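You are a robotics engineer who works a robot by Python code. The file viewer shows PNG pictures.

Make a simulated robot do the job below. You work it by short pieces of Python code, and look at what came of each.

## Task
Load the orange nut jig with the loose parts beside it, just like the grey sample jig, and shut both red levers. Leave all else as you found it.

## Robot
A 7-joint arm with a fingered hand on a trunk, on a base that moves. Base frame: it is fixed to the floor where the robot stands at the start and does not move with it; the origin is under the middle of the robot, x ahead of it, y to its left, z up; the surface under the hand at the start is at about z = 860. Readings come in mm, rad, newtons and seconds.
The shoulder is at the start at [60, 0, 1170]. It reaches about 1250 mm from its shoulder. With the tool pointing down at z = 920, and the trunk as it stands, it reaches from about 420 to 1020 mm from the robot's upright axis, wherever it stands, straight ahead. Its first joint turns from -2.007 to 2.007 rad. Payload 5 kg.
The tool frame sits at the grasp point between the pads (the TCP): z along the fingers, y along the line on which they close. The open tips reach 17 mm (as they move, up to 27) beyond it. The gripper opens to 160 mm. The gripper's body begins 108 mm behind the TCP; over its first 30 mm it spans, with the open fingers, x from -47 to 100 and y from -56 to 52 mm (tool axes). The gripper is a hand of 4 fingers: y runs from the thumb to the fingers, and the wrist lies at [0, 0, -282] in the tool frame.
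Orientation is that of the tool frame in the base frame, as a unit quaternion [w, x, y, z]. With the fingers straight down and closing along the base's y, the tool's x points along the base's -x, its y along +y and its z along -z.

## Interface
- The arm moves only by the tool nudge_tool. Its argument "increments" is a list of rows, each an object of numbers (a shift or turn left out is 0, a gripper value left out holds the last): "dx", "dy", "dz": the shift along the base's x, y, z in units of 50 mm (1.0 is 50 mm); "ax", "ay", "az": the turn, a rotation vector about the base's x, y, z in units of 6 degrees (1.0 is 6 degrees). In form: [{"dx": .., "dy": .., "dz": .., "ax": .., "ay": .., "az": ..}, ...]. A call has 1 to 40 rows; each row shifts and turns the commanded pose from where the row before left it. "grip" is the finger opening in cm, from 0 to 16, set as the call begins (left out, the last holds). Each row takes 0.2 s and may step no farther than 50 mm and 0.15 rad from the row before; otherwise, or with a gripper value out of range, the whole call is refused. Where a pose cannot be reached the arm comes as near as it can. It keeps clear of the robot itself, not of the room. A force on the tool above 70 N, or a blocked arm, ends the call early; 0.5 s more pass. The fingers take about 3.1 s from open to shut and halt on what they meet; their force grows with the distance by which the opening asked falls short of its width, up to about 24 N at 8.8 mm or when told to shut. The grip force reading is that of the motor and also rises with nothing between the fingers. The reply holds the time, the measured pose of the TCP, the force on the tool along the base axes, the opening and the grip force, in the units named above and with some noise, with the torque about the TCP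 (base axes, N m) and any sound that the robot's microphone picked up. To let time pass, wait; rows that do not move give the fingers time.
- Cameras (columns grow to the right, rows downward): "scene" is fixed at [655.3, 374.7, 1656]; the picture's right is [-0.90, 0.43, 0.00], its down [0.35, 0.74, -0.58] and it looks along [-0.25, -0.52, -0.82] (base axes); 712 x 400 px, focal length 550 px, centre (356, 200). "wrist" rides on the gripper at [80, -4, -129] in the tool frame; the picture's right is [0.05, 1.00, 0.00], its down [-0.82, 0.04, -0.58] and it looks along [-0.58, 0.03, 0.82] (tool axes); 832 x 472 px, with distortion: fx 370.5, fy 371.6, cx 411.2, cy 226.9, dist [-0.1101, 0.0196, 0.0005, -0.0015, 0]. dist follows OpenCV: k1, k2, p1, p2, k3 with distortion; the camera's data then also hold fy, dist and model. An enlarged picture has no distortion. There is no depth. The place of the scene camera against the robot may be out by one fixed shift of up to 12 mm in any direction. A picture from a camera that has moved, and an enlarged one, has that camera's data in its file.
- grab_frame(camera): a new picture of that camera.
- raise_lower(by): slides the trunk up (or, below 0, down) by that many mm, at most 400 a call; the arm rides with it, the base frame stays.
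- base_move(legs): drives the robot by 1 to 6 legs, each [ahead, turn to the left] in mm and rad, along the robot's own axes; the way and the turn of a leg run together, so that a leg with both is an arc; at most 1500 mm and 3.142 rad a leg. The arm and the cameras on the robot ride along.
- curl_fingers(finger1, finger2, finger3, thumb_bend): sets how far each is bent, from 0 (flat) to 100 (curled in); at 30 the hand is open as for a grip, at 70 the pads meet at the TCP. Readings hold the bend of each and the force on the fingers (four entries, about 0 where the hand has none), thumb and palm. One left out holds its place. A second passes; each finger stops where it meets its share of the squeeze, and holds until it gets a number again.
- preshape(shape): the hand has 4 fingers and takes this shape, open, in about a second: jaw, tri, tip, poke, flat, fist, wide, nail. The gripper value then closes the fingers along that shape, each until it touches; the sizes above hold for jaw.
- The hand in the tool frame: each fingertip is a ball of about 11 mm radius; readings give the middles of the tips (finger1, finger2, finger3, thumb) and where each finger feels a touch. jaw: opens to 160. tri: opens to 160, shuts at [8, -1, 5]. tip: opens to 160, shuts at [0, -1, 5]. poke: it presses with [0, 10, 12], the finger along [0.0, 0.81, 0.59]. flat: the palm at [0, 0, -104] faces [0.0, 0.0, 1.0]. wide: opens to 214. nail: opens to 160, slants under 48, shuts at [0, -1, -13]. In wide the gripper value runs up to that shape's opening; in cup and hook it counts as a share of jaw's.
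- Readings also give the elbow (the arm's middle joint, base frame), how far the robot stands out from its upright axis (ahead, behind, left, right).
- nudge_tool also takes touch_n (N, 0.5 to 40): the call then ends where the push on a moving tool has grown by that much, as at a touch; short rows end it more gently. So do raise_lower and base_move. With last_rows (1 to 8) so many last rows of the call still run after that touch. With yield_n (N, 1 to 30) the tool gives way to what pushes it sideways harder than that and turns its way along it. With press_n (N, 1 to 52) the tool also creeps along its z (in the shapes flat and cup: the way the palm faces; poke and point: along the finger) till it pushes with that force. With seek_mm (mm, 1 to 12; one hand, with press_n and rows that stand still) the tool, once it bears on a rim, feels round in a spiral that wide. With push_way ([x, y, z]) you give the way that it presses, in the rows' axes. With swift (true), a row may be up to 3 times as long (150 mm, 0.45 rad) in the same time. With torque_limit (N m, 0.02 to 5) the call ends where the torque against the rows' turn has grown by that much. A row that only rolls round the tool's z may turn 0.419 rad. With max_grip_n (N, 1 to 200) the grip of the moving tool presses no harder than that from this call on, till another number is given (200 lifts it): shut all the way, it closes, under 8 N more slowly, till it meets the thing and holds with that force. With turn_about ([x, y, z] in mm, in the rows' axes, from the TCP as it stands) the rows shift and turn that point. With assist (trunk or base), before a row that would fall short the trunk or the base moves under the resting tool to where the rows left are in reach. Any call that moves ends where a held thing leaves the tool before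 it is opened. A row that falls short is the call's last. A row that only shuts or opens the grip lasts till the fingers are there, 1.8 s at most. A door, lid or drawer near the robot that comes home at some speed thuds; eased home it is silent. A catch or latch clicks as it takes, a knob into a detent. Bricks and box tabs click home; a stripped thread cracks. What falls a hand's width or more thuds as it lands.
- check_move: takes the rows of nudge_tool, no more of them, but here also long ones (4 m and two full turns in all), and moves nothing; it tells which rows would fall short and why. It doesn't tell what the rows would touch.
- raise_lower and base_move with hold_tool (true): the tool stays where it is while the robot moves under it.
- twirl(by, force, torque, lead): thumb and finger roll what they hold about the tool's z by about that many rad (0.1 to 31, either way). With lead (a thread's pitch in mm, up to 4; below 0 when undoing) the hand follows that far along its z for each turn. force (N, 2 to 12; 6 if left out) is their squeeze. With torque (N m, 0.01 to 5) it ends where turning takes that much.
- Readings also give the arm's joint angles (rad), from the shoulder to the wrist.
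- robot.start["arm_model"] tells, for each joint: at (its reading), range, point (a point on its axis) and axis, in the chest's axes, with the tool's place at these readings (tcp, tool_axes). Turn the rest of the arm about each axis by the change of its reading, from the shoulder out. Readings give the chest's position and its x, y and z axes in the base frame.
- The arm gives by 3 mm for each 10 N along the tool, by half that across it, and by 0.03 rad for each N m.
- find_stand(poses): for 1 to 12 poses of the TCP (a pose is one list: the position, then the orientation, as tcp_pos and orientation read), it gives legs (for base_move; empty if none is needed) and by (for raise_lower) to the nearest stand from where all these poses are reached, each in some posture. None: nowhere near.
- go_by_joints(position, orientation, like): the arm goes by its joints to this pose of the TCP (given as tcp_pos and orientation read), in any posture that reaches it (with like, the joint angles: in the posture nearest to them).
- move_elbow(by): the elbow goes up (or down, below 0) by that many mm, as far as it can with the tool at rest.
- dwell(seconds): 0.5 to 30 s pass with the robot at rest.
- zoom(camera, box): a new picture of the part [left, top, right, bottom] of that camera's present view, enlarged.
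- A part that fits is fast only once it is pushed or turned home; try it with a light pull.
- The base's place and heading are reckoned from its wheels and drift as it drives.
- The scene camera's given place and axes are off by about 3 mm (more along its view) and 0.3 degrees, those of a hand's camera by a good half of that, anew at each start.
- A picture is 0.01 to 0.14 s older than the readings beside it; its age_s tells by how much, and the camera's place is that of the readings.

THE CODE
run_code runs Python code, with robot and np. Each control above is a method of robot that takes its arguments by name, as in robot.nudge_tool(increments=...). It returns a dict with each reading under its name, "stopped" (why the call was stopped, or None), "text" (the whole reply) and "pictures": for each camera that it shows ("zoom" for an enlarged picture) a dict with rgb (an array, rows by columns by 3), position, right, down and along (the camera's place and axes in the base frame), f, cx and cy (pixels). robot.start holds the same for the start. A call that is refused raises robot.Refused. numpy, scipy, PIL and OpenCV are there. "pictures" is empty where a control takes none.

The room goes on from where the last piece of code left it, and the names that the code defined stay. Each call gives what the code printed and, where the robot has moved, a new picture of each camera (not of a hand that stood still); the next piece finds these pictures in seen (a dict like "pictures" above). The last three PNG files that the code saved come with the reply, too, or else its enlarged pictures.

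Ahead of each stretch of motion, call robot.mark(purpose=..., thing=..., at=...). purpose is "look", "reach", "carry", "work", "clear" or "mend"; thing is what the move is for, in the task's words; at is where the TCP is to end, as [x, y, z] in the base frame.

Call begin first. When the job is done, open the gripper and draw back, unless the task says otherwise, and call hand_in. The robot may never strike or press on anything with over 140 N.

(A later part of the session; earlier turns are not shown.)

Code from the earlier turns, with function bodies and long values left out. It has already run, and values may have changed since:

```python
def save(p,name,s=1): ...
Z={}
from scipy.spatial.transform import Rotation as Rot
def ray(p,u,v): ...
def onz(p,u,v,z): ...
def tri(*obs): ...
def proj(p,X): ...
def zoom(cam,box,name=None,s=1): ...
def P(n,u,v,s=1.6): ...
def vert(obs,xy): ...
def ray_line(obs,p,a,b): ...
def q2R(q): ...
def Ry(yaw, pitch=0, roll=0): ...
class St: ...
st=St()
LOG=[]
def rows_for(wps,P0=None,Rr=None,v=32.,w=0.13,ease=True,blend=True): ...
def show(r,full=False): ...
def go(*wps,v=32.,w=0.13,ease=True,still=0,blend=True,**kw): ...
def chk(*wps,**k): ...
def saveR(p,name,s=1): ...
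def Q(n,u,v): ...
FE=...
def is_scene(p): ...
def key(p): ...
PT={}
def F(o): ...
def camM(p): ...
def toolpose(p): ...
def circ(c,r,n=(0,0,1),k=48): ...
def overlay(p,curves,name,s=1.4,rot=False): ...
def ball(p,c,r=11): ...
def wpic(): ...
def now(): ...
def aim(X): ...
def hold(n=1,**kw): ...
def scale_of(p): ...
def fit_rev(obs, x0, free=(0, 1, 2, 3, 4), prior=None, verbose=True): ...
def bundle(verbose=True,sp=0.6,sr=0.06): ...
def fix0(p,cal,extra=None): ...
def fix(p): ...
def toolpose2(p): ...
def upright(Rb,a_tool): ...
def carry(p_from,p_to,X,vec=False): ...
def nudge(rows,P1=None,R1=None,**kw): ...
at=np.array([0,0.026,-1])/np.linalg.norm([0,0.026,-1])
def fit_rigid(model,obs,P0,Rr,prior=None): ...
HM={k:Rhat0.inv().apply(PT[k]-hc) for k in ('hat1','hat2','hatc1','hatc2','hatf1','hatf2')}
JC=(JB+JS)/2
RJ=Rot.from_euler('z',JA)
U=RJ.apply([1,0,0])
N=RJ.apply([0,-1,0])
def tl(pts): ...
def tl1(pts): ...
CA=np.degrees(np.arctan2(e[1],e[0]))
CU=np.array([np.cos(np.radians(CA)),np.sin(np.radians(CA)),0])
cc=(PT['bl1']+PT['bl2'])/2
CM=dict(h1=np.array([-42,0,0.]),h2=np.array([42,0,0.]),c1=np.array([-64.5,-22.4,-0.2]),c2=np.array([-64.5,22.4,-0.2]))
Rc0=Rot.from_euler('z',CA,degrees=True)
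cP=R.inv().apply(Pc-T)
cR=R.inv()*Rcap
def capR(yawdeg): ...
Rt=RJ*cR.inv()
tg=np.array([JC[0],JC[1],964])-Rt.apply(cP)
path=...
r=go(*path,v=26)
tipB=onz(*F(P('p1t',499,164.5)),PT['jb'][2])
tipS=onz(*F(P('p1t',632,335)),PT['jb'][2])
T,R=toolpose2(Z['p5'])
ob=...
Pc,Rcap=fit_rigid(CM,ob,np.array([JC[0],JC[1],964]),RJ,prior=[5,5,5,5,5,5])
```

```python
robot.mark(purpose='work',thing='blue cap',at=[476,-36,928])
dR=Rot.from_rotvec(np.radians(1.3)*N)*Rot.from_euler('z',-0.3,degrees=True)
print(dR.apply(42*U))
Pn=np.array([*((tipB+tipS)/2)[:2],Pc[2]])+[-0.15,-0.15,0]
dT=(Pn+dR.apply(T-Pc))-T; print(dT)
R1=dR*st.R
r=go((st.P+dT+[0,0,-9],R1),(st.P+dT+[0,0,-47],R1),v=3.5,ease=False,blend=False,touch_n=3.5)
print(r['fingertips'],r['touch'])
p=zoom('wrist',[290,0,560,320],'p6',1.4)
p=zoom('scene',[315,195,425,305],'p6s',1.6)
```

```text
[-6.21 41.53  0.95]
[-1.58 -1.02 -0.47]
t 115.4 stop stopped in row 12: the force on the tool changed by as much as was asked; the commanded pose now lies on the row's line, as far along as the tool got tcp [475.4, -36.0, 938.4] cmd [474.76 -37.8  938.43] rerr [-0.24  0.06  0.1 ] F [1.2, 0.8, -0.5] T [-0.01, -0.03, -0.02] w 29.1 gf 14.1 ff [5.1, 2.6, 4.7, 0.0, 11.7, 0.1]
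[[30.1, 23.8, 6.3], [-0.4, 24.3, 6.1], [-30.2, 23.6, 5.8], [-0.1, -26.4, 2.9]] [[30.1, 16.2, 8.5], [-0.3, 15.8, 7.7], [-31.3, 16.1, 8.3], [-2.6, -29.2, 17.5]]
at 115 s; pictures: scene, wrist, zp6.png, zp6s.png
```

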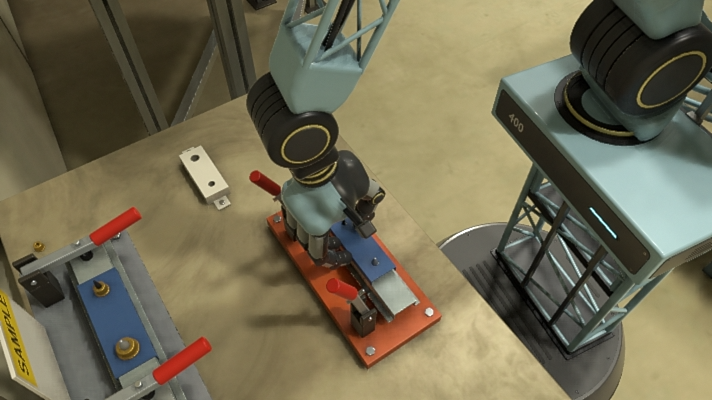

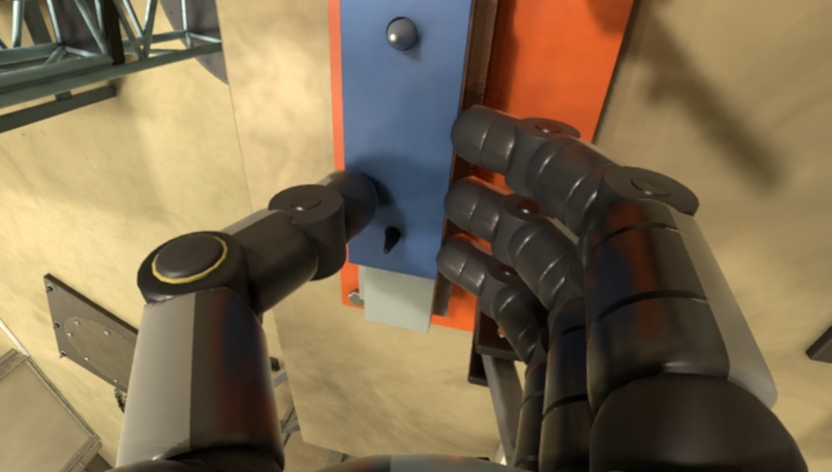

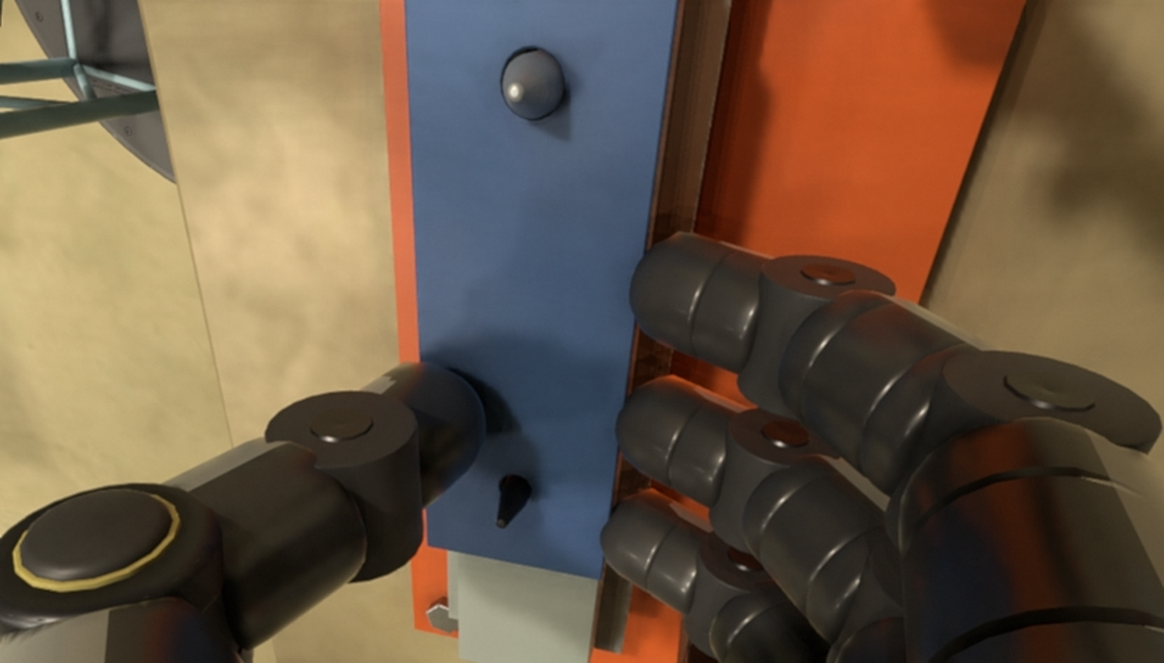

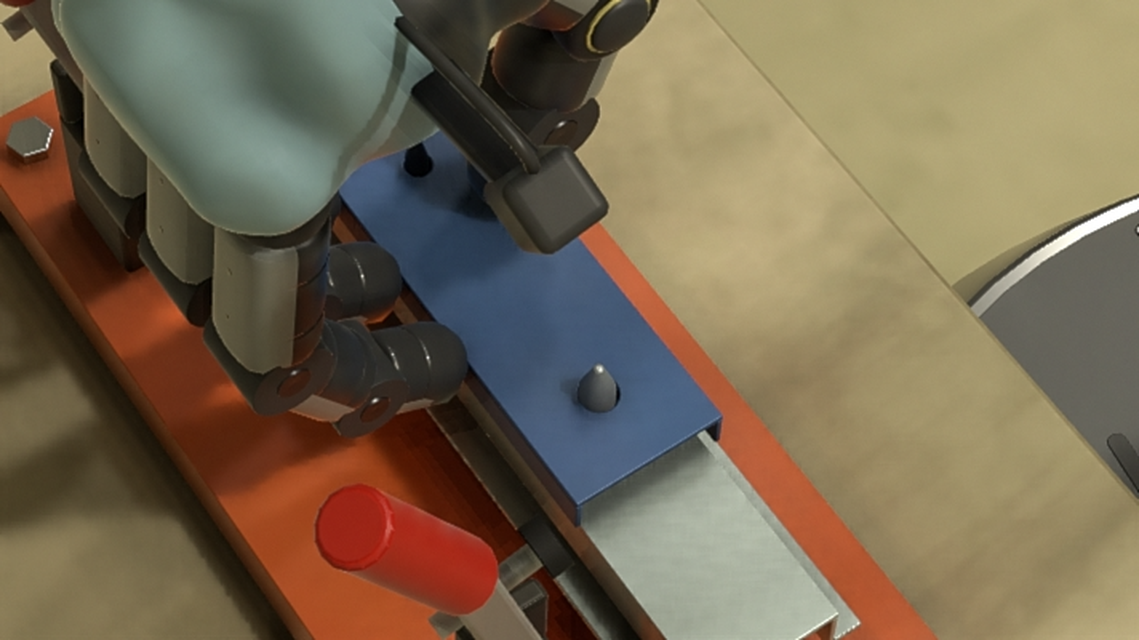

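```python
p=zoom('scene',[360,245,425,320],'p6t',1.6)
p=zoom('wrist',[335,200,465,345],'p6b',1.4)
p=zoom('wrist',[350,0,460,70],'p6c',1.4)
```

```text
at 115 s; pictures: zp6t.png, zp6b.png, zp6c.png
```

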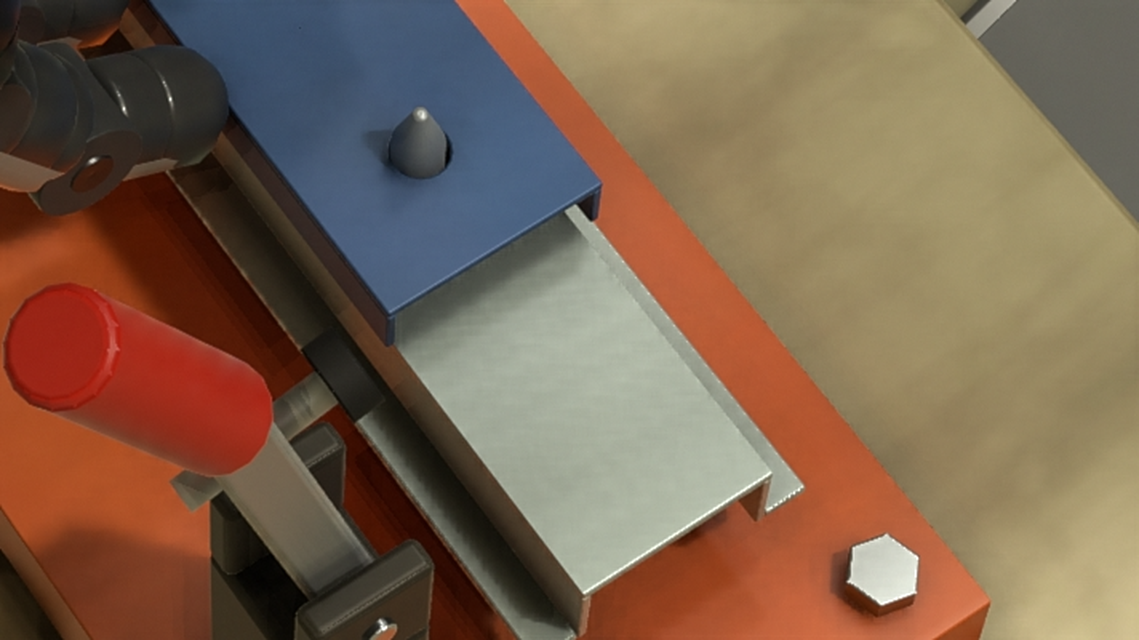

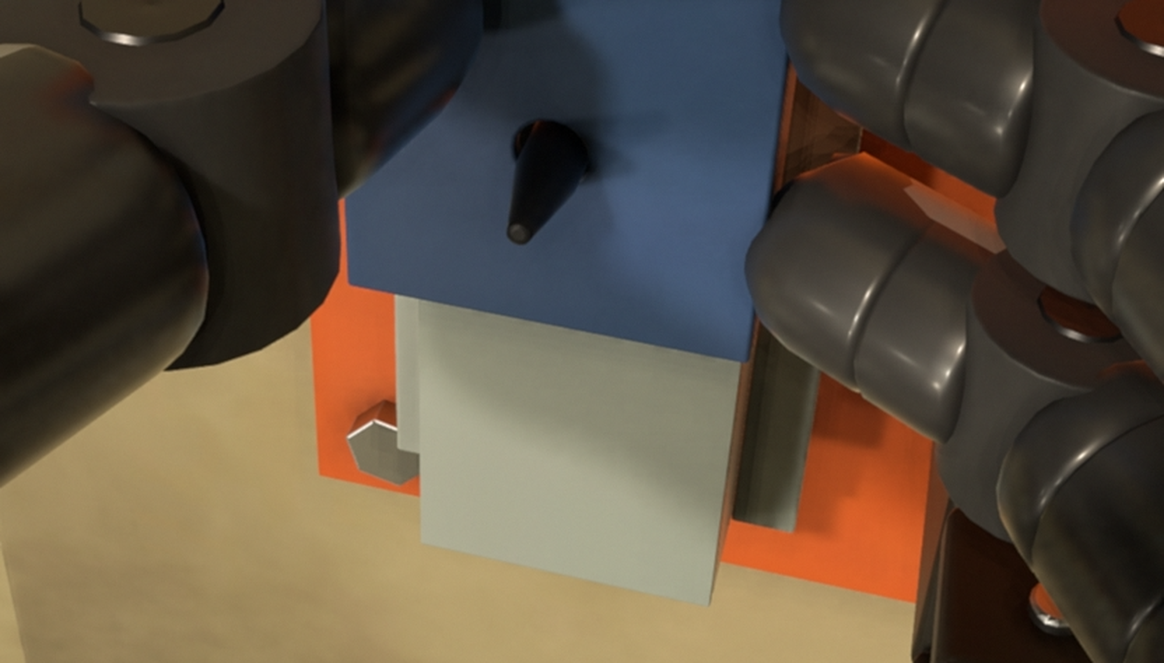

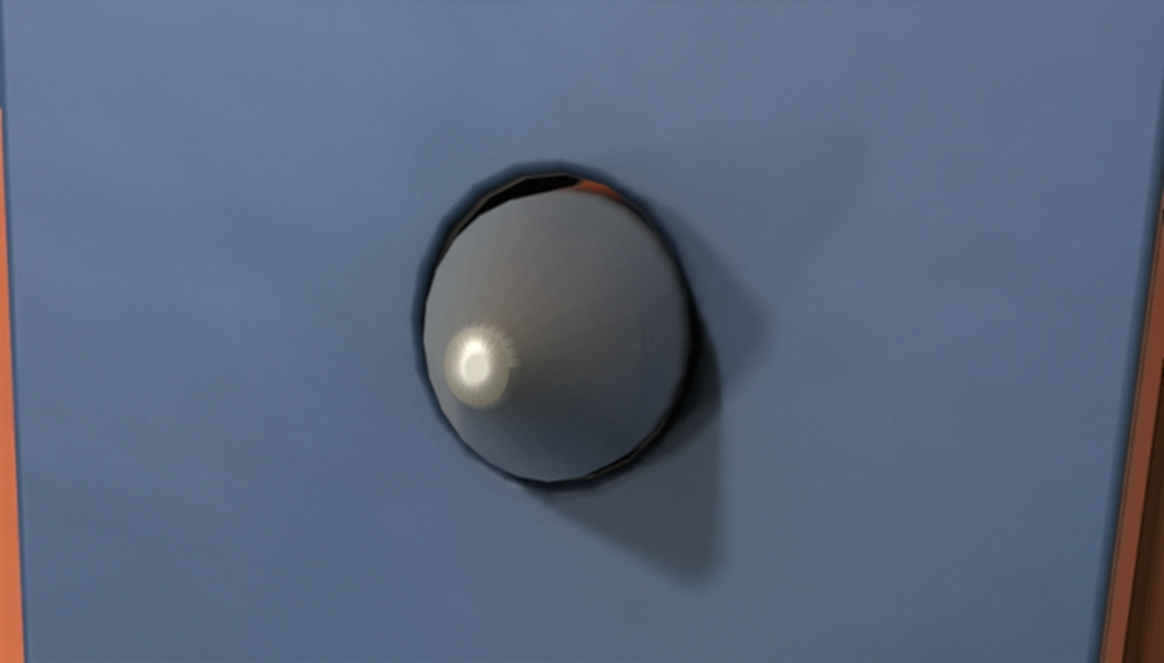

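```python
ob=[('hatc1',Q('p6b',421,544)),('hatc2',Q('p6b',710,605)),('hatf1',Q('p6b',398,449)),('hatf2',Q('p6b',795,531)),('e1',P('p6t',771,475)),('e2',P('p6t',585,591)),('f1',P('p6t',803,486))]
FE['jc'].append(Q('p6b',320,475)); FE['hc_a'].append(Q('p6b',421,544)); FE['hc_b'].append(Q('p6b',710,605))
bundle(['hc_a','hc_b'])
Ph,Rhat=fit_rigid(HM,ob,np.array([JC[0],JC[1],917]),RJ,prior=[5,5,5,3,3,3])
ob=[('h2',Q('p6c',556,327)),('c1',Q('p6b',747,361)),('c2',Q('p6b',349,284)),('h2',P('p6t',420.5,151.5)),('c3',P('p6t',601,184)),('c4',P('p6t',388,313)),('h1',P('p6s',418,163))]
Pc,Rcap=fit_rigid(CM,ob,np.array([JC[0],JC[1],929]),RJ,prior=[5,5,5,5,5,5])
for k in ('c1','c2','c3','c4'):
    print(k,Rhat.inv().apply(Pc+Rcap.apply(CM[k]+[0,0,-12])-Ph))
```

```text
wrist [ 0.88 -0.29  0.31 -0.08 -0.13  0.12] [0.43 0.88 1.03 0.05 0.06 0.05] scene [-0.2   0.95  6.37  0.08  0.09 -0.2 ] [1.21 1.66 1.37 0.09 0.08 0.07]
hc_a [ 463.16 -137.4   917.36] [0.61 2.17 2.41] [0.6, 0.3, 0.5]
hc_b [ 502.46 -129.76  918.23] [0.49 1.76 2.17] [0.8, 0.3, 0.3]
rigid [464.98 -15.68 918.28   0.32   0.14  -0.16] res [ 1.49 -0.59 -0.04  0.78  0.52 -0.32 -1.87  0.57  0.82 -1.71 -1.52  2.17
  1.35 -0.06  0.06  0.27  0.26  0.11  0.05 -0.05]
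rigid [463.59 -16.14 931.28   0.06   0.2    0.01] res [ 0.57  0.15 -0.54  0.23  0.17  0.12  0.54 -0.28  0.47 -0.8   1.18 -0.01
  0.63  1.3  -0.22  0.18  0.46  0.01  0.04  0.  ]
c1 [-64.65 -21.1    1.04]
c2 [-64.78  23.7    1.12]
c3 [64.22 24.08  0.57]
c4 [ 64.35 -20.72   0.49]
at 115 s; pictures: none, as the robot has not moved
```

```python
r=go((st.P+1.3*N+[0,0.3,0.2],None),(st.P+1.3*N+[0,0.3,-14.5],None),v=1.5,ease=False,blend=False,touch_n=4)
print(r['fingertips'],r['touch'])
p=zoom('wrist',[290,0,560,320],'p7',1.4)
p=zoom('scene',[360,245,425,320],'p7t',1.6)
```

```text
t 116.9 stop stopped in row 5: the force on the tool changed by as much as was asked; the commanded pose now lies on the row's line, as far along as the tool got tcp [476.1, -36.0, 938.1] cmd [476.04 -37.3  938.12] rerr [-0.31  0.13  0.27] F [0.8, -0.1, -1.9] T [-0.03, -0.02, 0.0] w 29.1 gf 13.7 ff [4.7, 2.3, 4.7, 0.1, 12.0, 0.0]
[[30.1, 23.8, 6.3], [-0.4, 24.3, 6.1], [-30.2, 23.6, 5.8], [-0.1, -26.4, 2.9]] [[30.4, 15.7, 7.6], [-0.7, 16.4, 8.7], [-29.6, 16.1, 7.7], [-2.0, -29.2, 18.1]]
at 117 s; pictures: scene, wrist, zp7.png, zp7t.png
```

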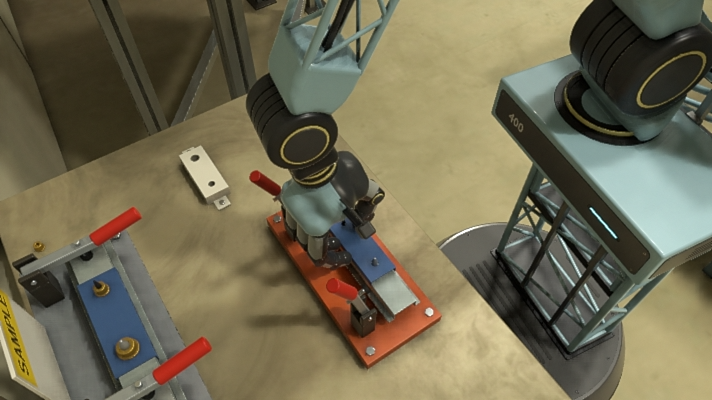

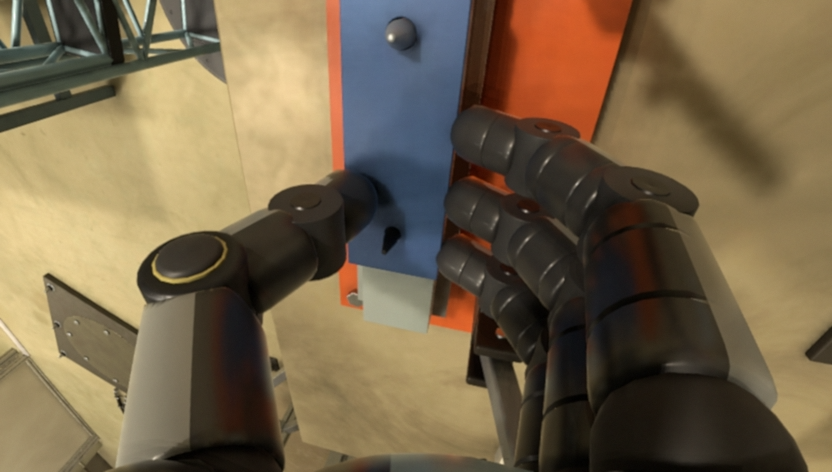

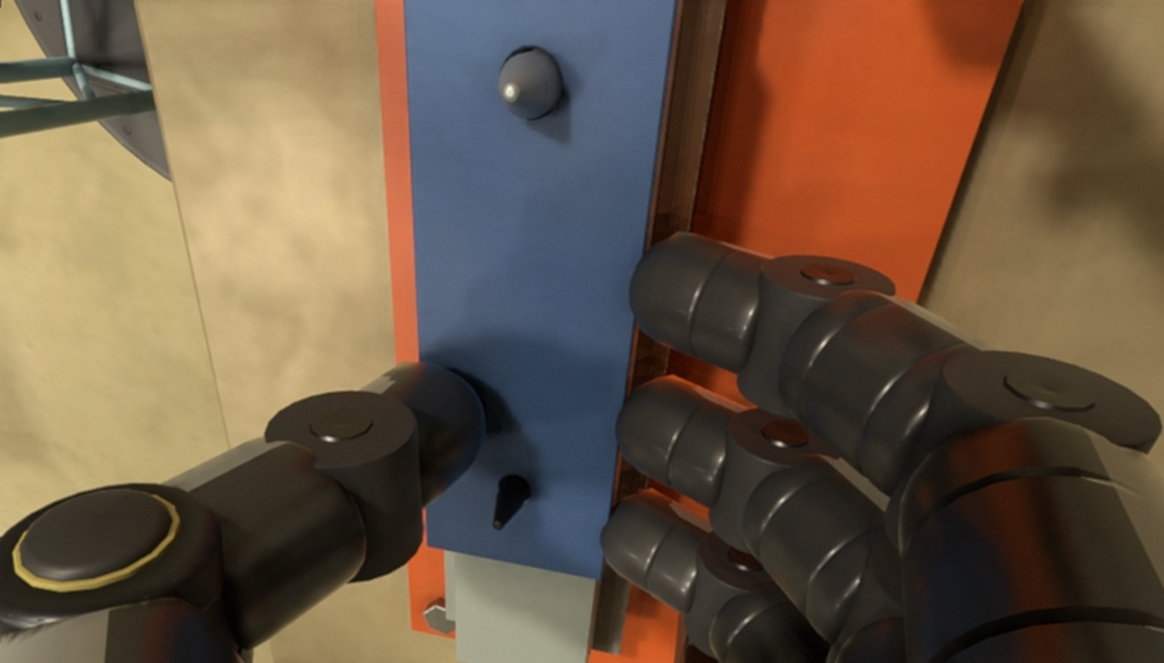

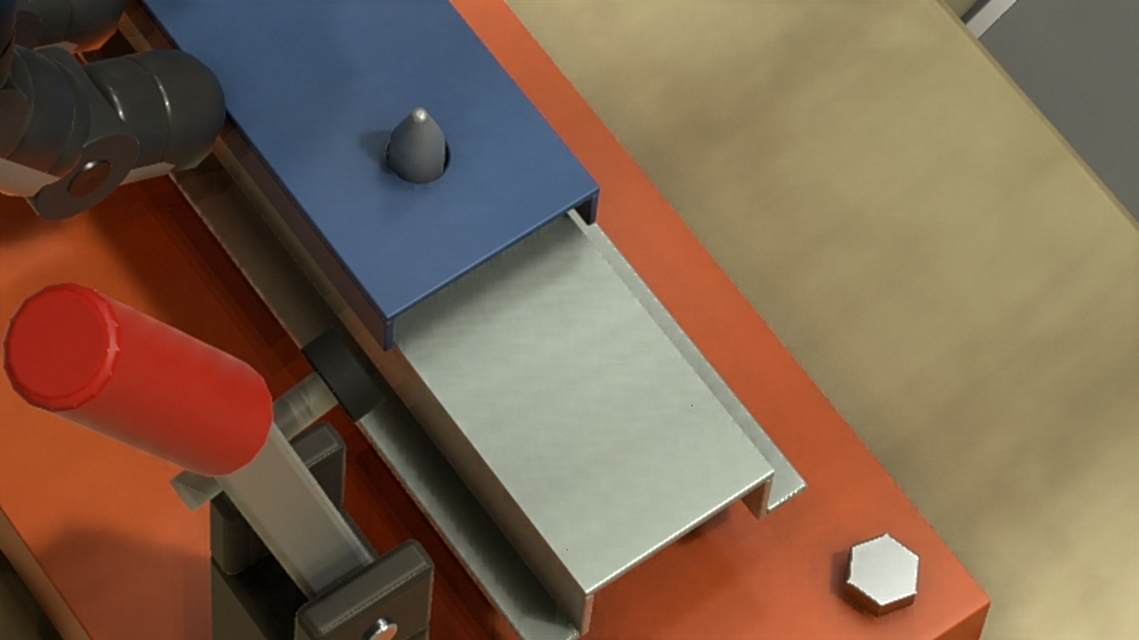

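```python
p=zoom('wrist',[335,200,465,345],'p7b',1.4)
p=zoom('wrist',[350,0,460,70],'p7c',1.4)
p=zoom('scene',[315,195,425,305],'p7s',1.6)
```

```text
at 117 s; pictures: zp7b.png, zp7c.png, zp7s.png
```

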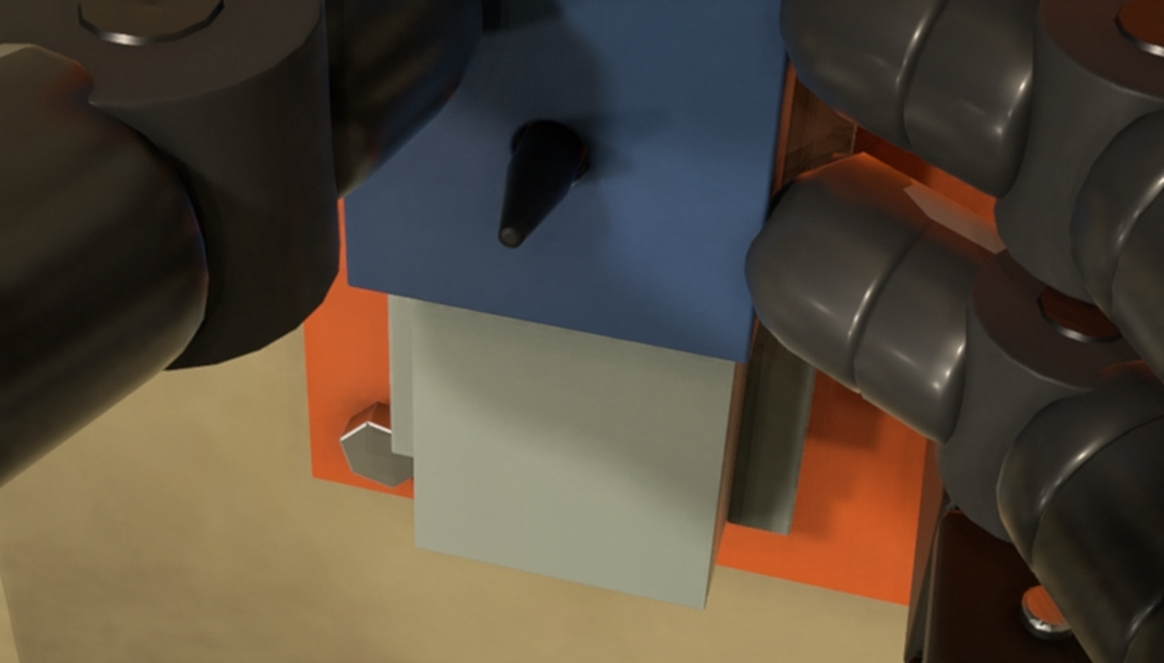

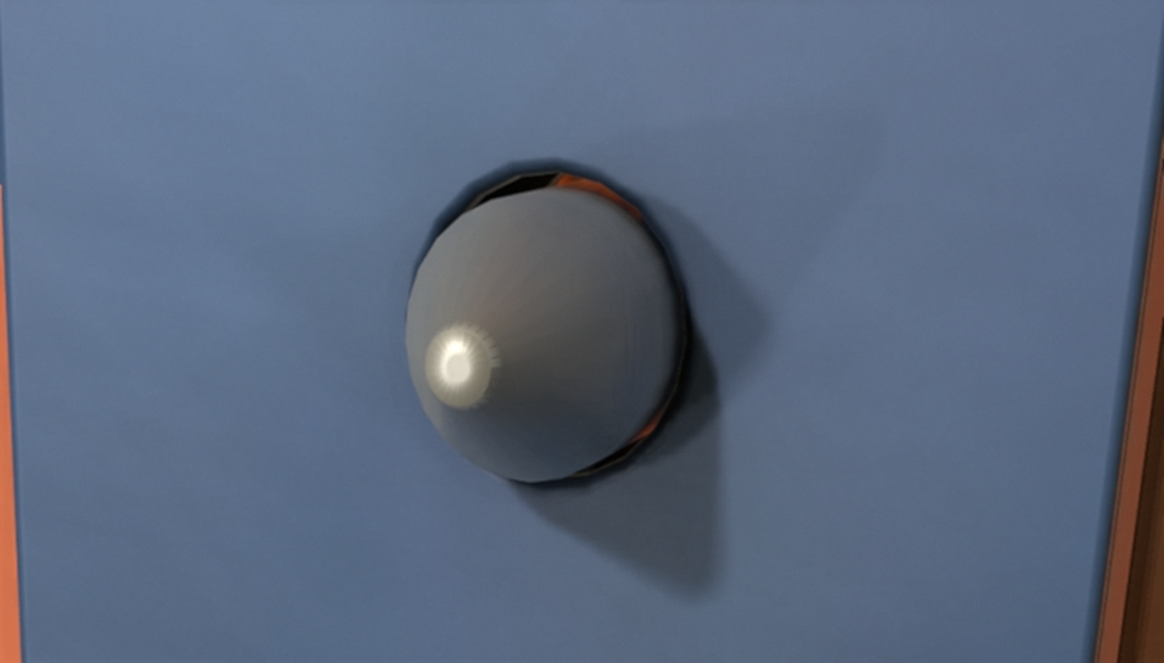

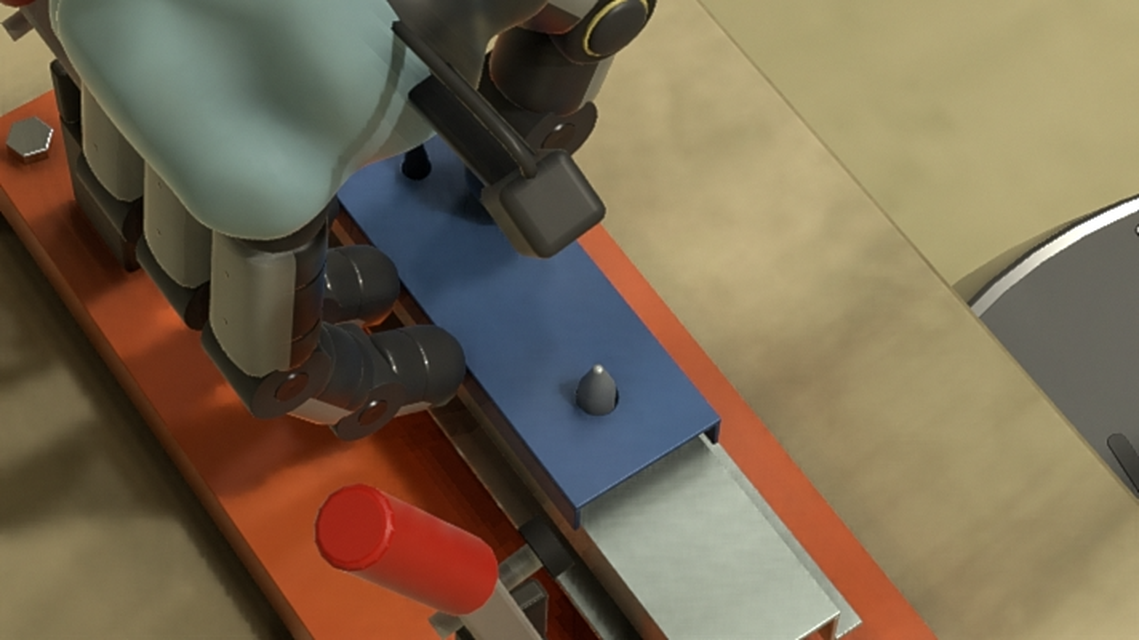

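```python
FE['jc'].append(Q('p7b',313,477))
bundle(['jc'])
def relfit(obh,obc):
    Ph,Rhat=fit_rigid(HM,obh,np.array([JC[0],JC[1],917.5]),RJ,prior=[5,5,0.7,1,1,1])
    Pc,Rcap=fit_rigid(CM,obc,np.array([JC[0],JC[1],929]),RJ,prior=[5,5,5,5,5,5])
    for k in ('c1','c2','c3','c4'):
        print(k,Rhat.inv().apply(Pc+Rcap.apply(CM[k]+[0,0,-12])-Ph))
    return Ph,Rhat,Pc,Rcap
res=relfit([('hatc1',Q('p7b',415,547)),('hatc2',Q('p7b',705,608)),('hatf1',Q('p7b',392,453)),('hatf2',Q('p7b',789,534)),('e1',P('p7t',773,473)),('e2',P('p7t',587,590)),('f1',P('p7t',805,484))],
 [('h2',Q('p7c',553,324)),('c1',Q('p7b',747,361)),('c2',Q('p7b',348,285)),('h2',P('p7t',418,156)),('c3',P('p7t',599,188)),('c4',P('p7t',386,317)),('h1',P('p7s',416,166))])
Ph,Rhat,Pc,Rcap=res
def H(x): return Ph+Rhat.apply(np.array(x,float))
def C(x): return Pc+Rcap.apply(np.array(x,float))
cur=[np.array([H([-120,s*19.9,0]),H([120,s*19.9,0])]) for s in (1,-1)]+[np.array([C([64.5,22.4,-12]),C([64.5,22.4,0]),C([64.5,-22.4,0]),C([64.5,-22.4,-12]),C([-64.5,-22.4,-12])])]
p=zoom('scene',[368,262,402,284],'p7u'); overlay(p,cur,'a.png',1.6); save(p,'zp7u.png',1.6)
print(LOG[-1]['text'])
```

```text
wrist [ 0.89 -0.16  0.16 -0.08 -0.13  0.11] [0.43 0.85 0.99 0.05 0.06 0.05] scene [-0.2   0.83  6.23  0.08  0.09 -0.2 ] [1.21 1.64 1.31 0.09 0.08 0.07]
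jc [ 438.34 -171.8   882.22] [0.49 1.08 1.53] [0.7, 0.2, 0.1, 0.1, 0.7, 0.4, 0.4]
rigid [464.46 -16.38 917.47  -0.01   0.06   0.07] res [ 1.16 -0.12 -0.34  0.73  0.33 -0.6  -1.11  0.27  0.64 -1.49 -1.03  1.96
  0.78 -0.17 -0.05  0.13 -0.05 -0.01  0.06  0.07]
rigid [463.89 -16.94 929.36  -0.65   0.08   0.21] res [ 0.1  -0.1  -0.71  0.05  0.5   0.19 -0.03 -0.4  -0.79 -0.51  0.66  0.43
  0.25  0.59 -0.16  0.02  0.07 -0.13  0.02  0.04]
c1 [-65.04 -21.87   0.36]
c2 [-65.15  22.93   0.45]
c3 [63.84 23.24 -0.97]
c4 [ 63.95 -21.56  -1.07]
t: 116.9
tcp_pos: [476.1, -36.0, 938.1]
orientation: [-0.083, 0.642, 0.759, -0.074]
ft_force: [0.8, -0.1, -1.9]
wrist_torque: [-0.03, -0.02, 0.0]
width: 29.1
grasp_force: 13.7
shape: jaw
bend: [63.0, 63.0, 63.0, 63.0]
finger forces: [4.7, 2.3, 4.7, 0.1, 12.0, 0.0]
fingertips: [[30.1, 23.8, 6.3], [-0.4, 24.3, 6.1], [-30.2, 23.6, 5.8], [-0.1, -26.4, 2.9]]
touch: [[30.4, 15.7, 7.6], [-0.7, 16.4, 8.7], [-29.6, 16.1, 7.7], [-2.0, -29.2, 18.1]]
joint angles: [0.115, 0.417, 0.051, 2.279, -0.065, 0.67, -0.178]
elbow: [297.9, -25.9, 1609.5]
joints allow a turn about the tool's z of: [4.363, -3.84]
trunk travel left (down, up): [-526.0, 464.0]
robot x, y, heading: [-2.0, 0.2, 0.006]
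stands out: [592.0, 310.0, 350.0, 350.0]
chest position: [0.7, -0.7, 1170.6]
chest axes: [[1.0, 0.0, -0.0003], [0.0, 1.0, 0.0], [0.0003, 0.0, 1.0]]
stopped in row 5: the force on the tool changed by as much as was asked; the commanded pose now lies on the row's line, as far along as the tool got
at 117 s; pictures: a.png, zp7u.png
```

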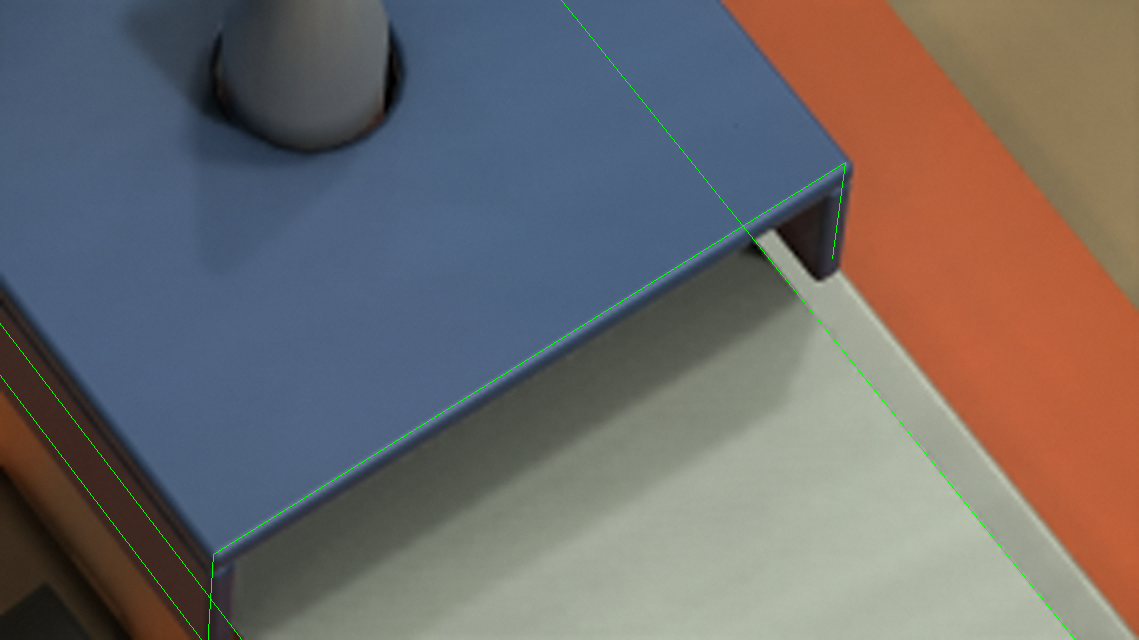

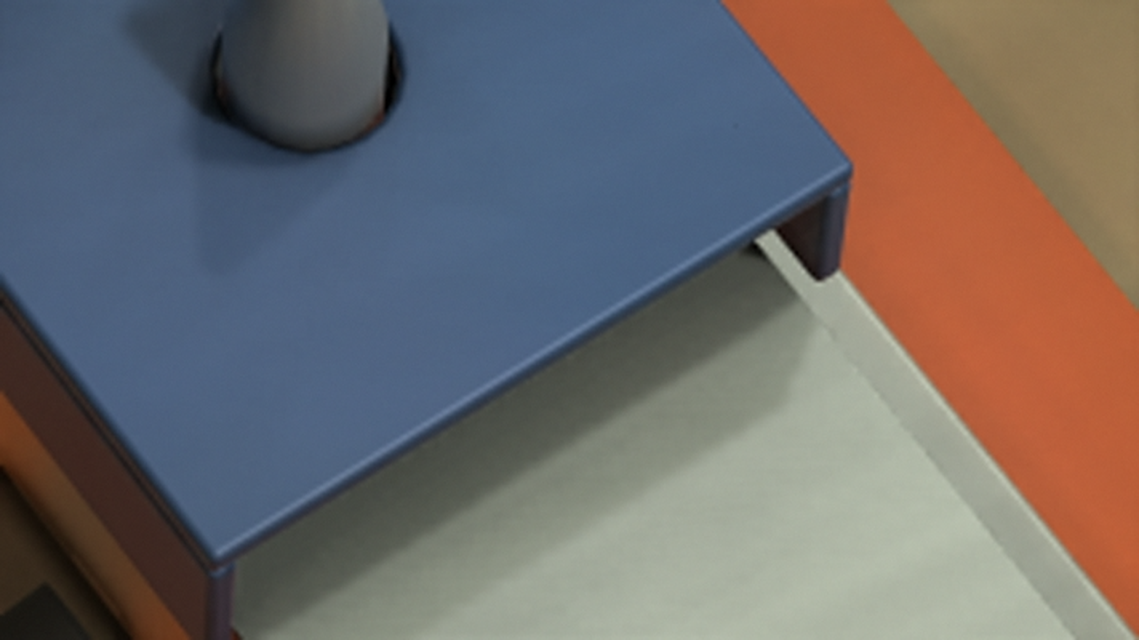

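```python
r=go((st.P+0.8*N+[0,0.2,0.3],None),(st.P+0.8*N+[0,0.2,-13],None),v=1.5,ease=False,blend=False,touch_n=7)
print(r['fingertips'],r['touch'])
p=zoom('wrist',[290,0,560,320],'p8',1.4)
p=zoom('scene',[360,245,425,320],'p8t',1.6)
```

```text
t 119.6 stop stopped in row 10: the force on the tool changed by as much as was asked; the commanded pose now lies on the row's line, as far along as the tool got tcp [476.8, -35.8, 928.0] cmd [476.83 -36.98 928.03] rerr [-0.31  0.13  0.27] F [-0.5, -0.4, -0.3] T [-0.03, 0.02, 0.0] w 29.1 gf 14.5 ff [4.6, 2.4, 4.9, 0.0, 12.7, 0.0]
[[30.1, 23.8, 6.3], [-0.4, 24.3, 6.1], [-30.2, 23.6, 5.8], [-0.1, -26.4, 2.9]] [[30.6, 15.6, 7.4], [0.2, 16.4, 8.3], [-30.4, 16.4, 8.2], [-3.2, -28.3, 18.2]]
at 120 s; pictures: scene, wrist, zp8.png, zp8t.png
```

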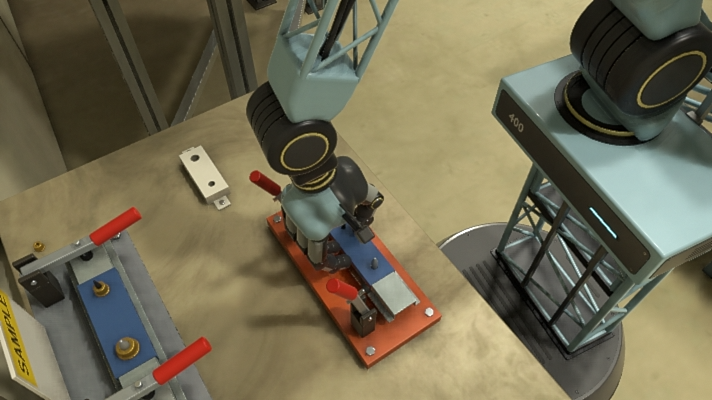

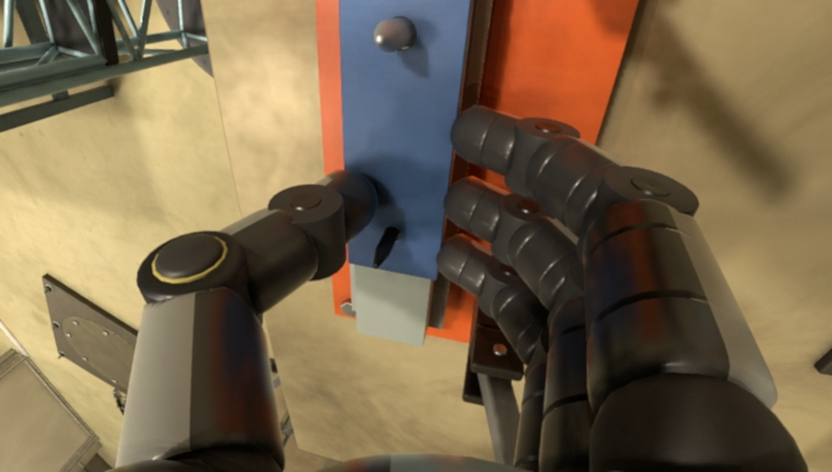

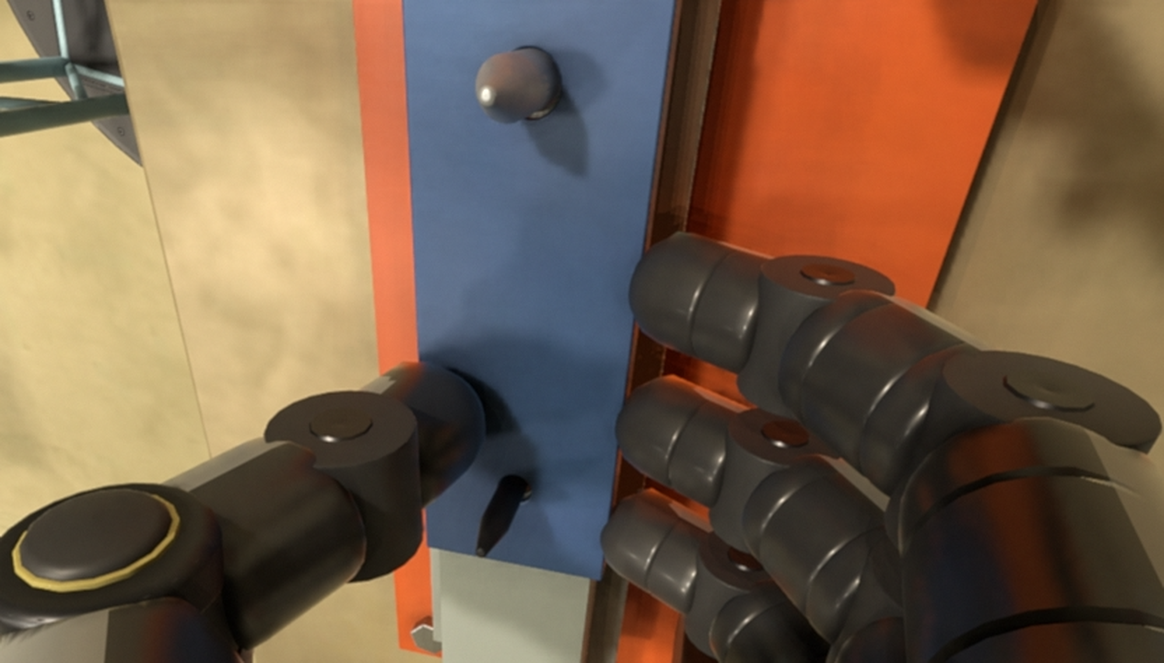

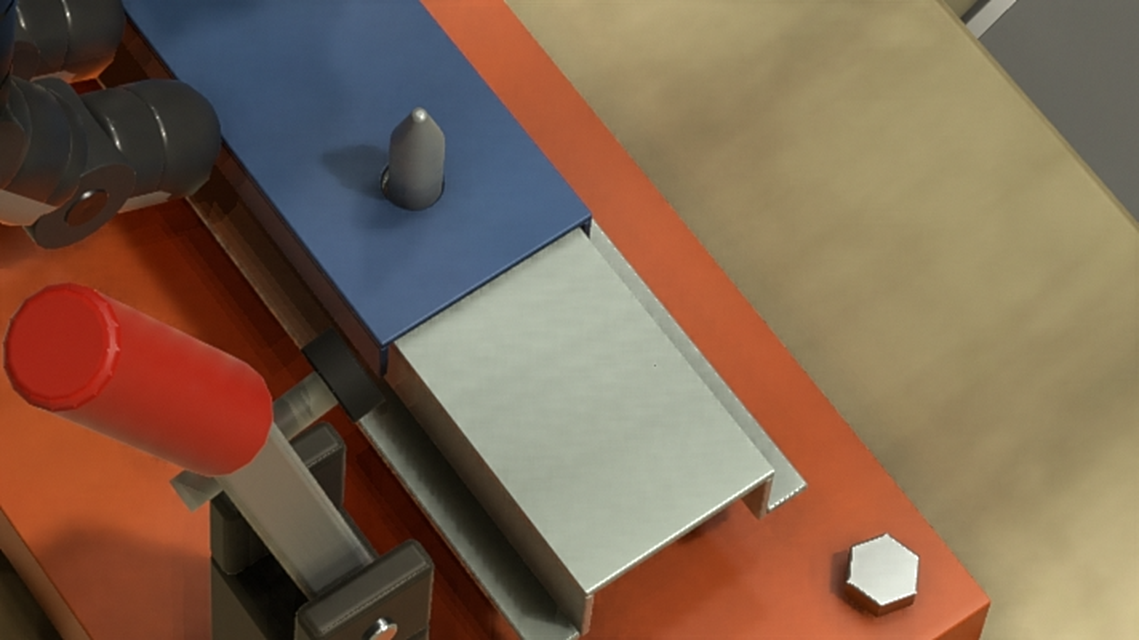

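```python
robot.mark(purpose='clear',thing='blue cap',at=[472,-30,1000])
r=robot.preshape(shape='nail'); st.last=r; show(r); print(r['fingertips'])
p=zoom('scene',[300,190,430,320],'q0',1.6)
robot.mark(purpose='reach',thing='large brass nut',at=[536,328,868])
NL=np.array([536.3,328.1,862.2]); Rn=Ry(-90)
path=[(st.P+[-2,4,65],None),([468,-20,1095],Ry(-83,0,0)),([478,100,1112],Rn),([515,260,1095],Rn),([534,322,1010],Rn),([NL[0],NL[1]-1,915],Rn)]
chk(*path)
r=go(*path,grip=3.6); print(r['fingertips'],r['bend'])
print(now()[0],st.err)
p=zoom('wrist',[320,80,500,280],'q1',1.4)
```

```text
t 120.5 stop None tcp [477.0, -35.8, 927.9] cmd [476.83 -36.98 928.03] rerr [-0.15  0.14  0.25] F [0.5, 0.1, -1.2] T [-0.01, -0.01, -0.04] w 160.0 gf 0.1 ff [0.0, 0.1, 0.0, 0.0, 0.0, 0.0]
[[30.1, 114.0, -7.4], [0.4, 89.5, 7.6], [-29.7, 120.2, -11.4], [-0.1, -87.5, 6.8]]
23 every row is in reach
fingertips at the last pose, as now bent (base frame): [[650.0, 358.0, 921.0], [625.0, 328.0, 907.0], [656.0, 298.0, 925.0], [448.0, 328.0, 907.0]]
t 125.6 stop None tcp [536.8, 326.5, 913.2] cmd [536.3 327.1 915. ] rerr [-0.08 -0.08  0.16] F [-0.6, -0.3, -0.8] T [0.04, 0.0, 0.0] w 36.0 gf 0.0 ff [0.0, 0.0, 0.1, 0.0, 0.0, 0.0]
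[[29.5, 118.3, -10.2], [0.8, 28.9, -12.5], [-30.5, 124.5, -15.0], [0.6, -31.0, -14.6]] [5.0, 66.0, 1.0, 51.0]
[537.12 327.64 912.98] [ 0.82  0.54 -2.02]
at 126 s; pictures: scene, wrist, zq0.png, zq1.png
```

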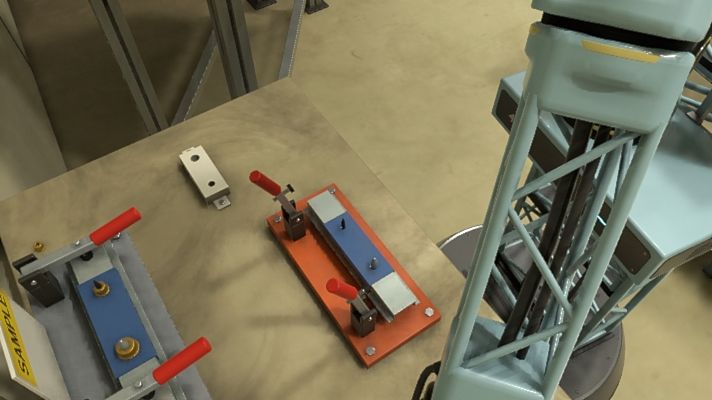

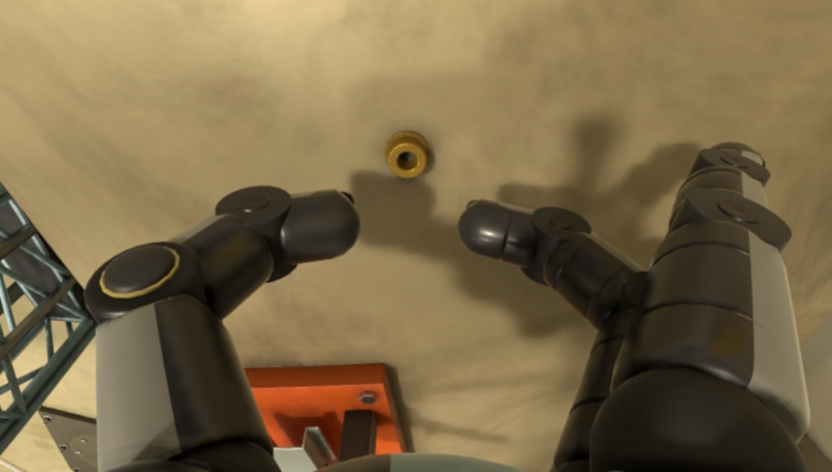

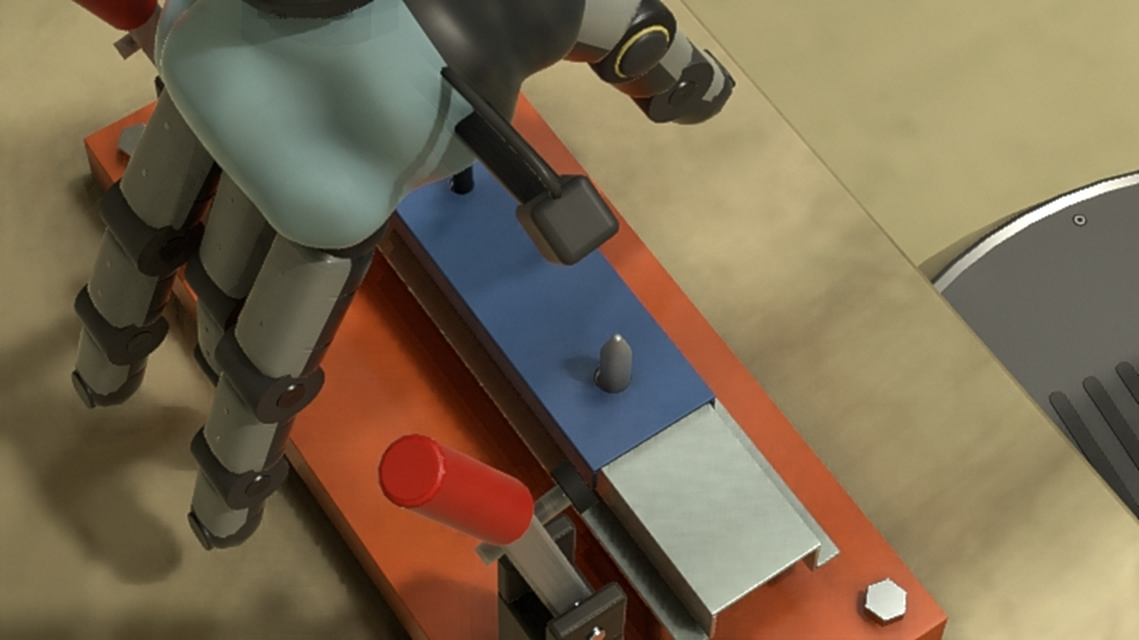

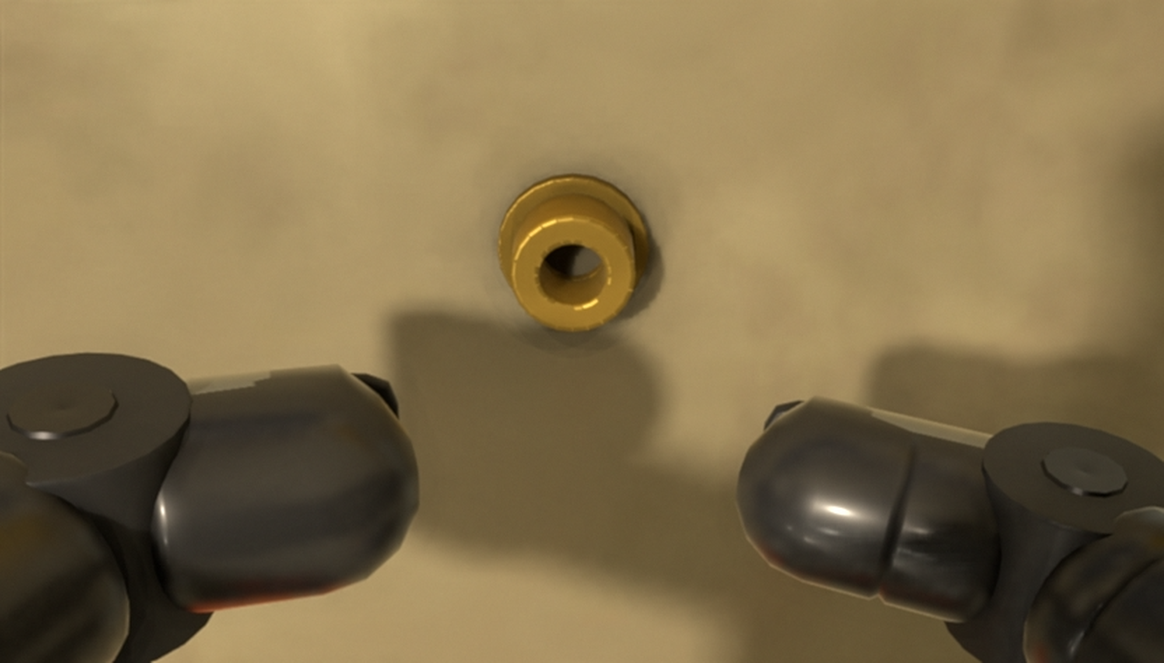

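```python
ZT=862.2
ob=[('circ',Z['q1'],498,245,1.5,12.5),('circ',Z['q1'],649,250,1.5,12.5),('circ',Z['q1'],574,174,0.3,12.5)]
nb,_=fit_rev(ob,[536,328,ZT,0,0],free=(0,1))
for hh in (9,10,11,12,13):
    c=onz(*F(Q('q1',574,276)),ZT+hh); print(hh,c,np.linalg.norm(onz(*F(Q('q1',511,273)),ZT+hh)-onz(*F(Q('q1',636,275)),ZT+hh)),np.linalg.norm(onz(*F(Q('q1',539,276)),ZT+hh)-onz(*F(Q('q1',609,276)),ZT+hh)))
T,R=toolpose2(Z['q1'])
for nm,uv in dict(thumbnail=(397,412),fingernail=(765,428),thumbball=(419,480),fingerball=(737,490)).items():
    o,d=ray(*F(Q('q1',*uv))); o=R.inv().apply(o-T); d=R.inv().apply(d); print(nm,o+d*(-o[0])/d[0], o+d*(-1.5-o[2])/d[2])
Rn2=upright(Ry(-90),at)
g=np.array([nb[0],nb[1],ZT+4])-Rn2.apply([0,-0.3,-1.5]); d=g-T; print(T,g,d)
```

```text
fit [536.26 327.19 862.2    0.     0.  ] res [-0.48 -0.48  0.08]
9 [536.42 326.8  871.2 ] 19.25539754841553 10.793668166955369
10 [536.41 327.28 872.2 ] 19.14251407404331 10.730391012544864
11 [536.39 327.76 873.2 ] 19.029630599671084 10.667113858134474
12 [536.37 328.23 874.2 ] 18.916747125298862 10.603836703723852
13 [536.36 328.71 875.2 ] 18.803863650926637 10.54055954931346
thumbnail [  0.   -22.52  -0.94] [  0.35 -22.43  -1.5 ]
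fingernail [ 0.   23.5  -1.18] [ 0.2  23.43 -1.5 ]
thumbball [  0.   -18.16 -15.43] [ -9.82 -20.04  -1.5 ]
fingerball [  0.    18.56 -14.93] [-9.43 21.08 -1.5 ]
[537.12 327.64 912.98] [536.6  327.19 864.71] [ -0.52  -0.45 -48.27]
at 126 s; pictures: none, as the robot has not moved
```

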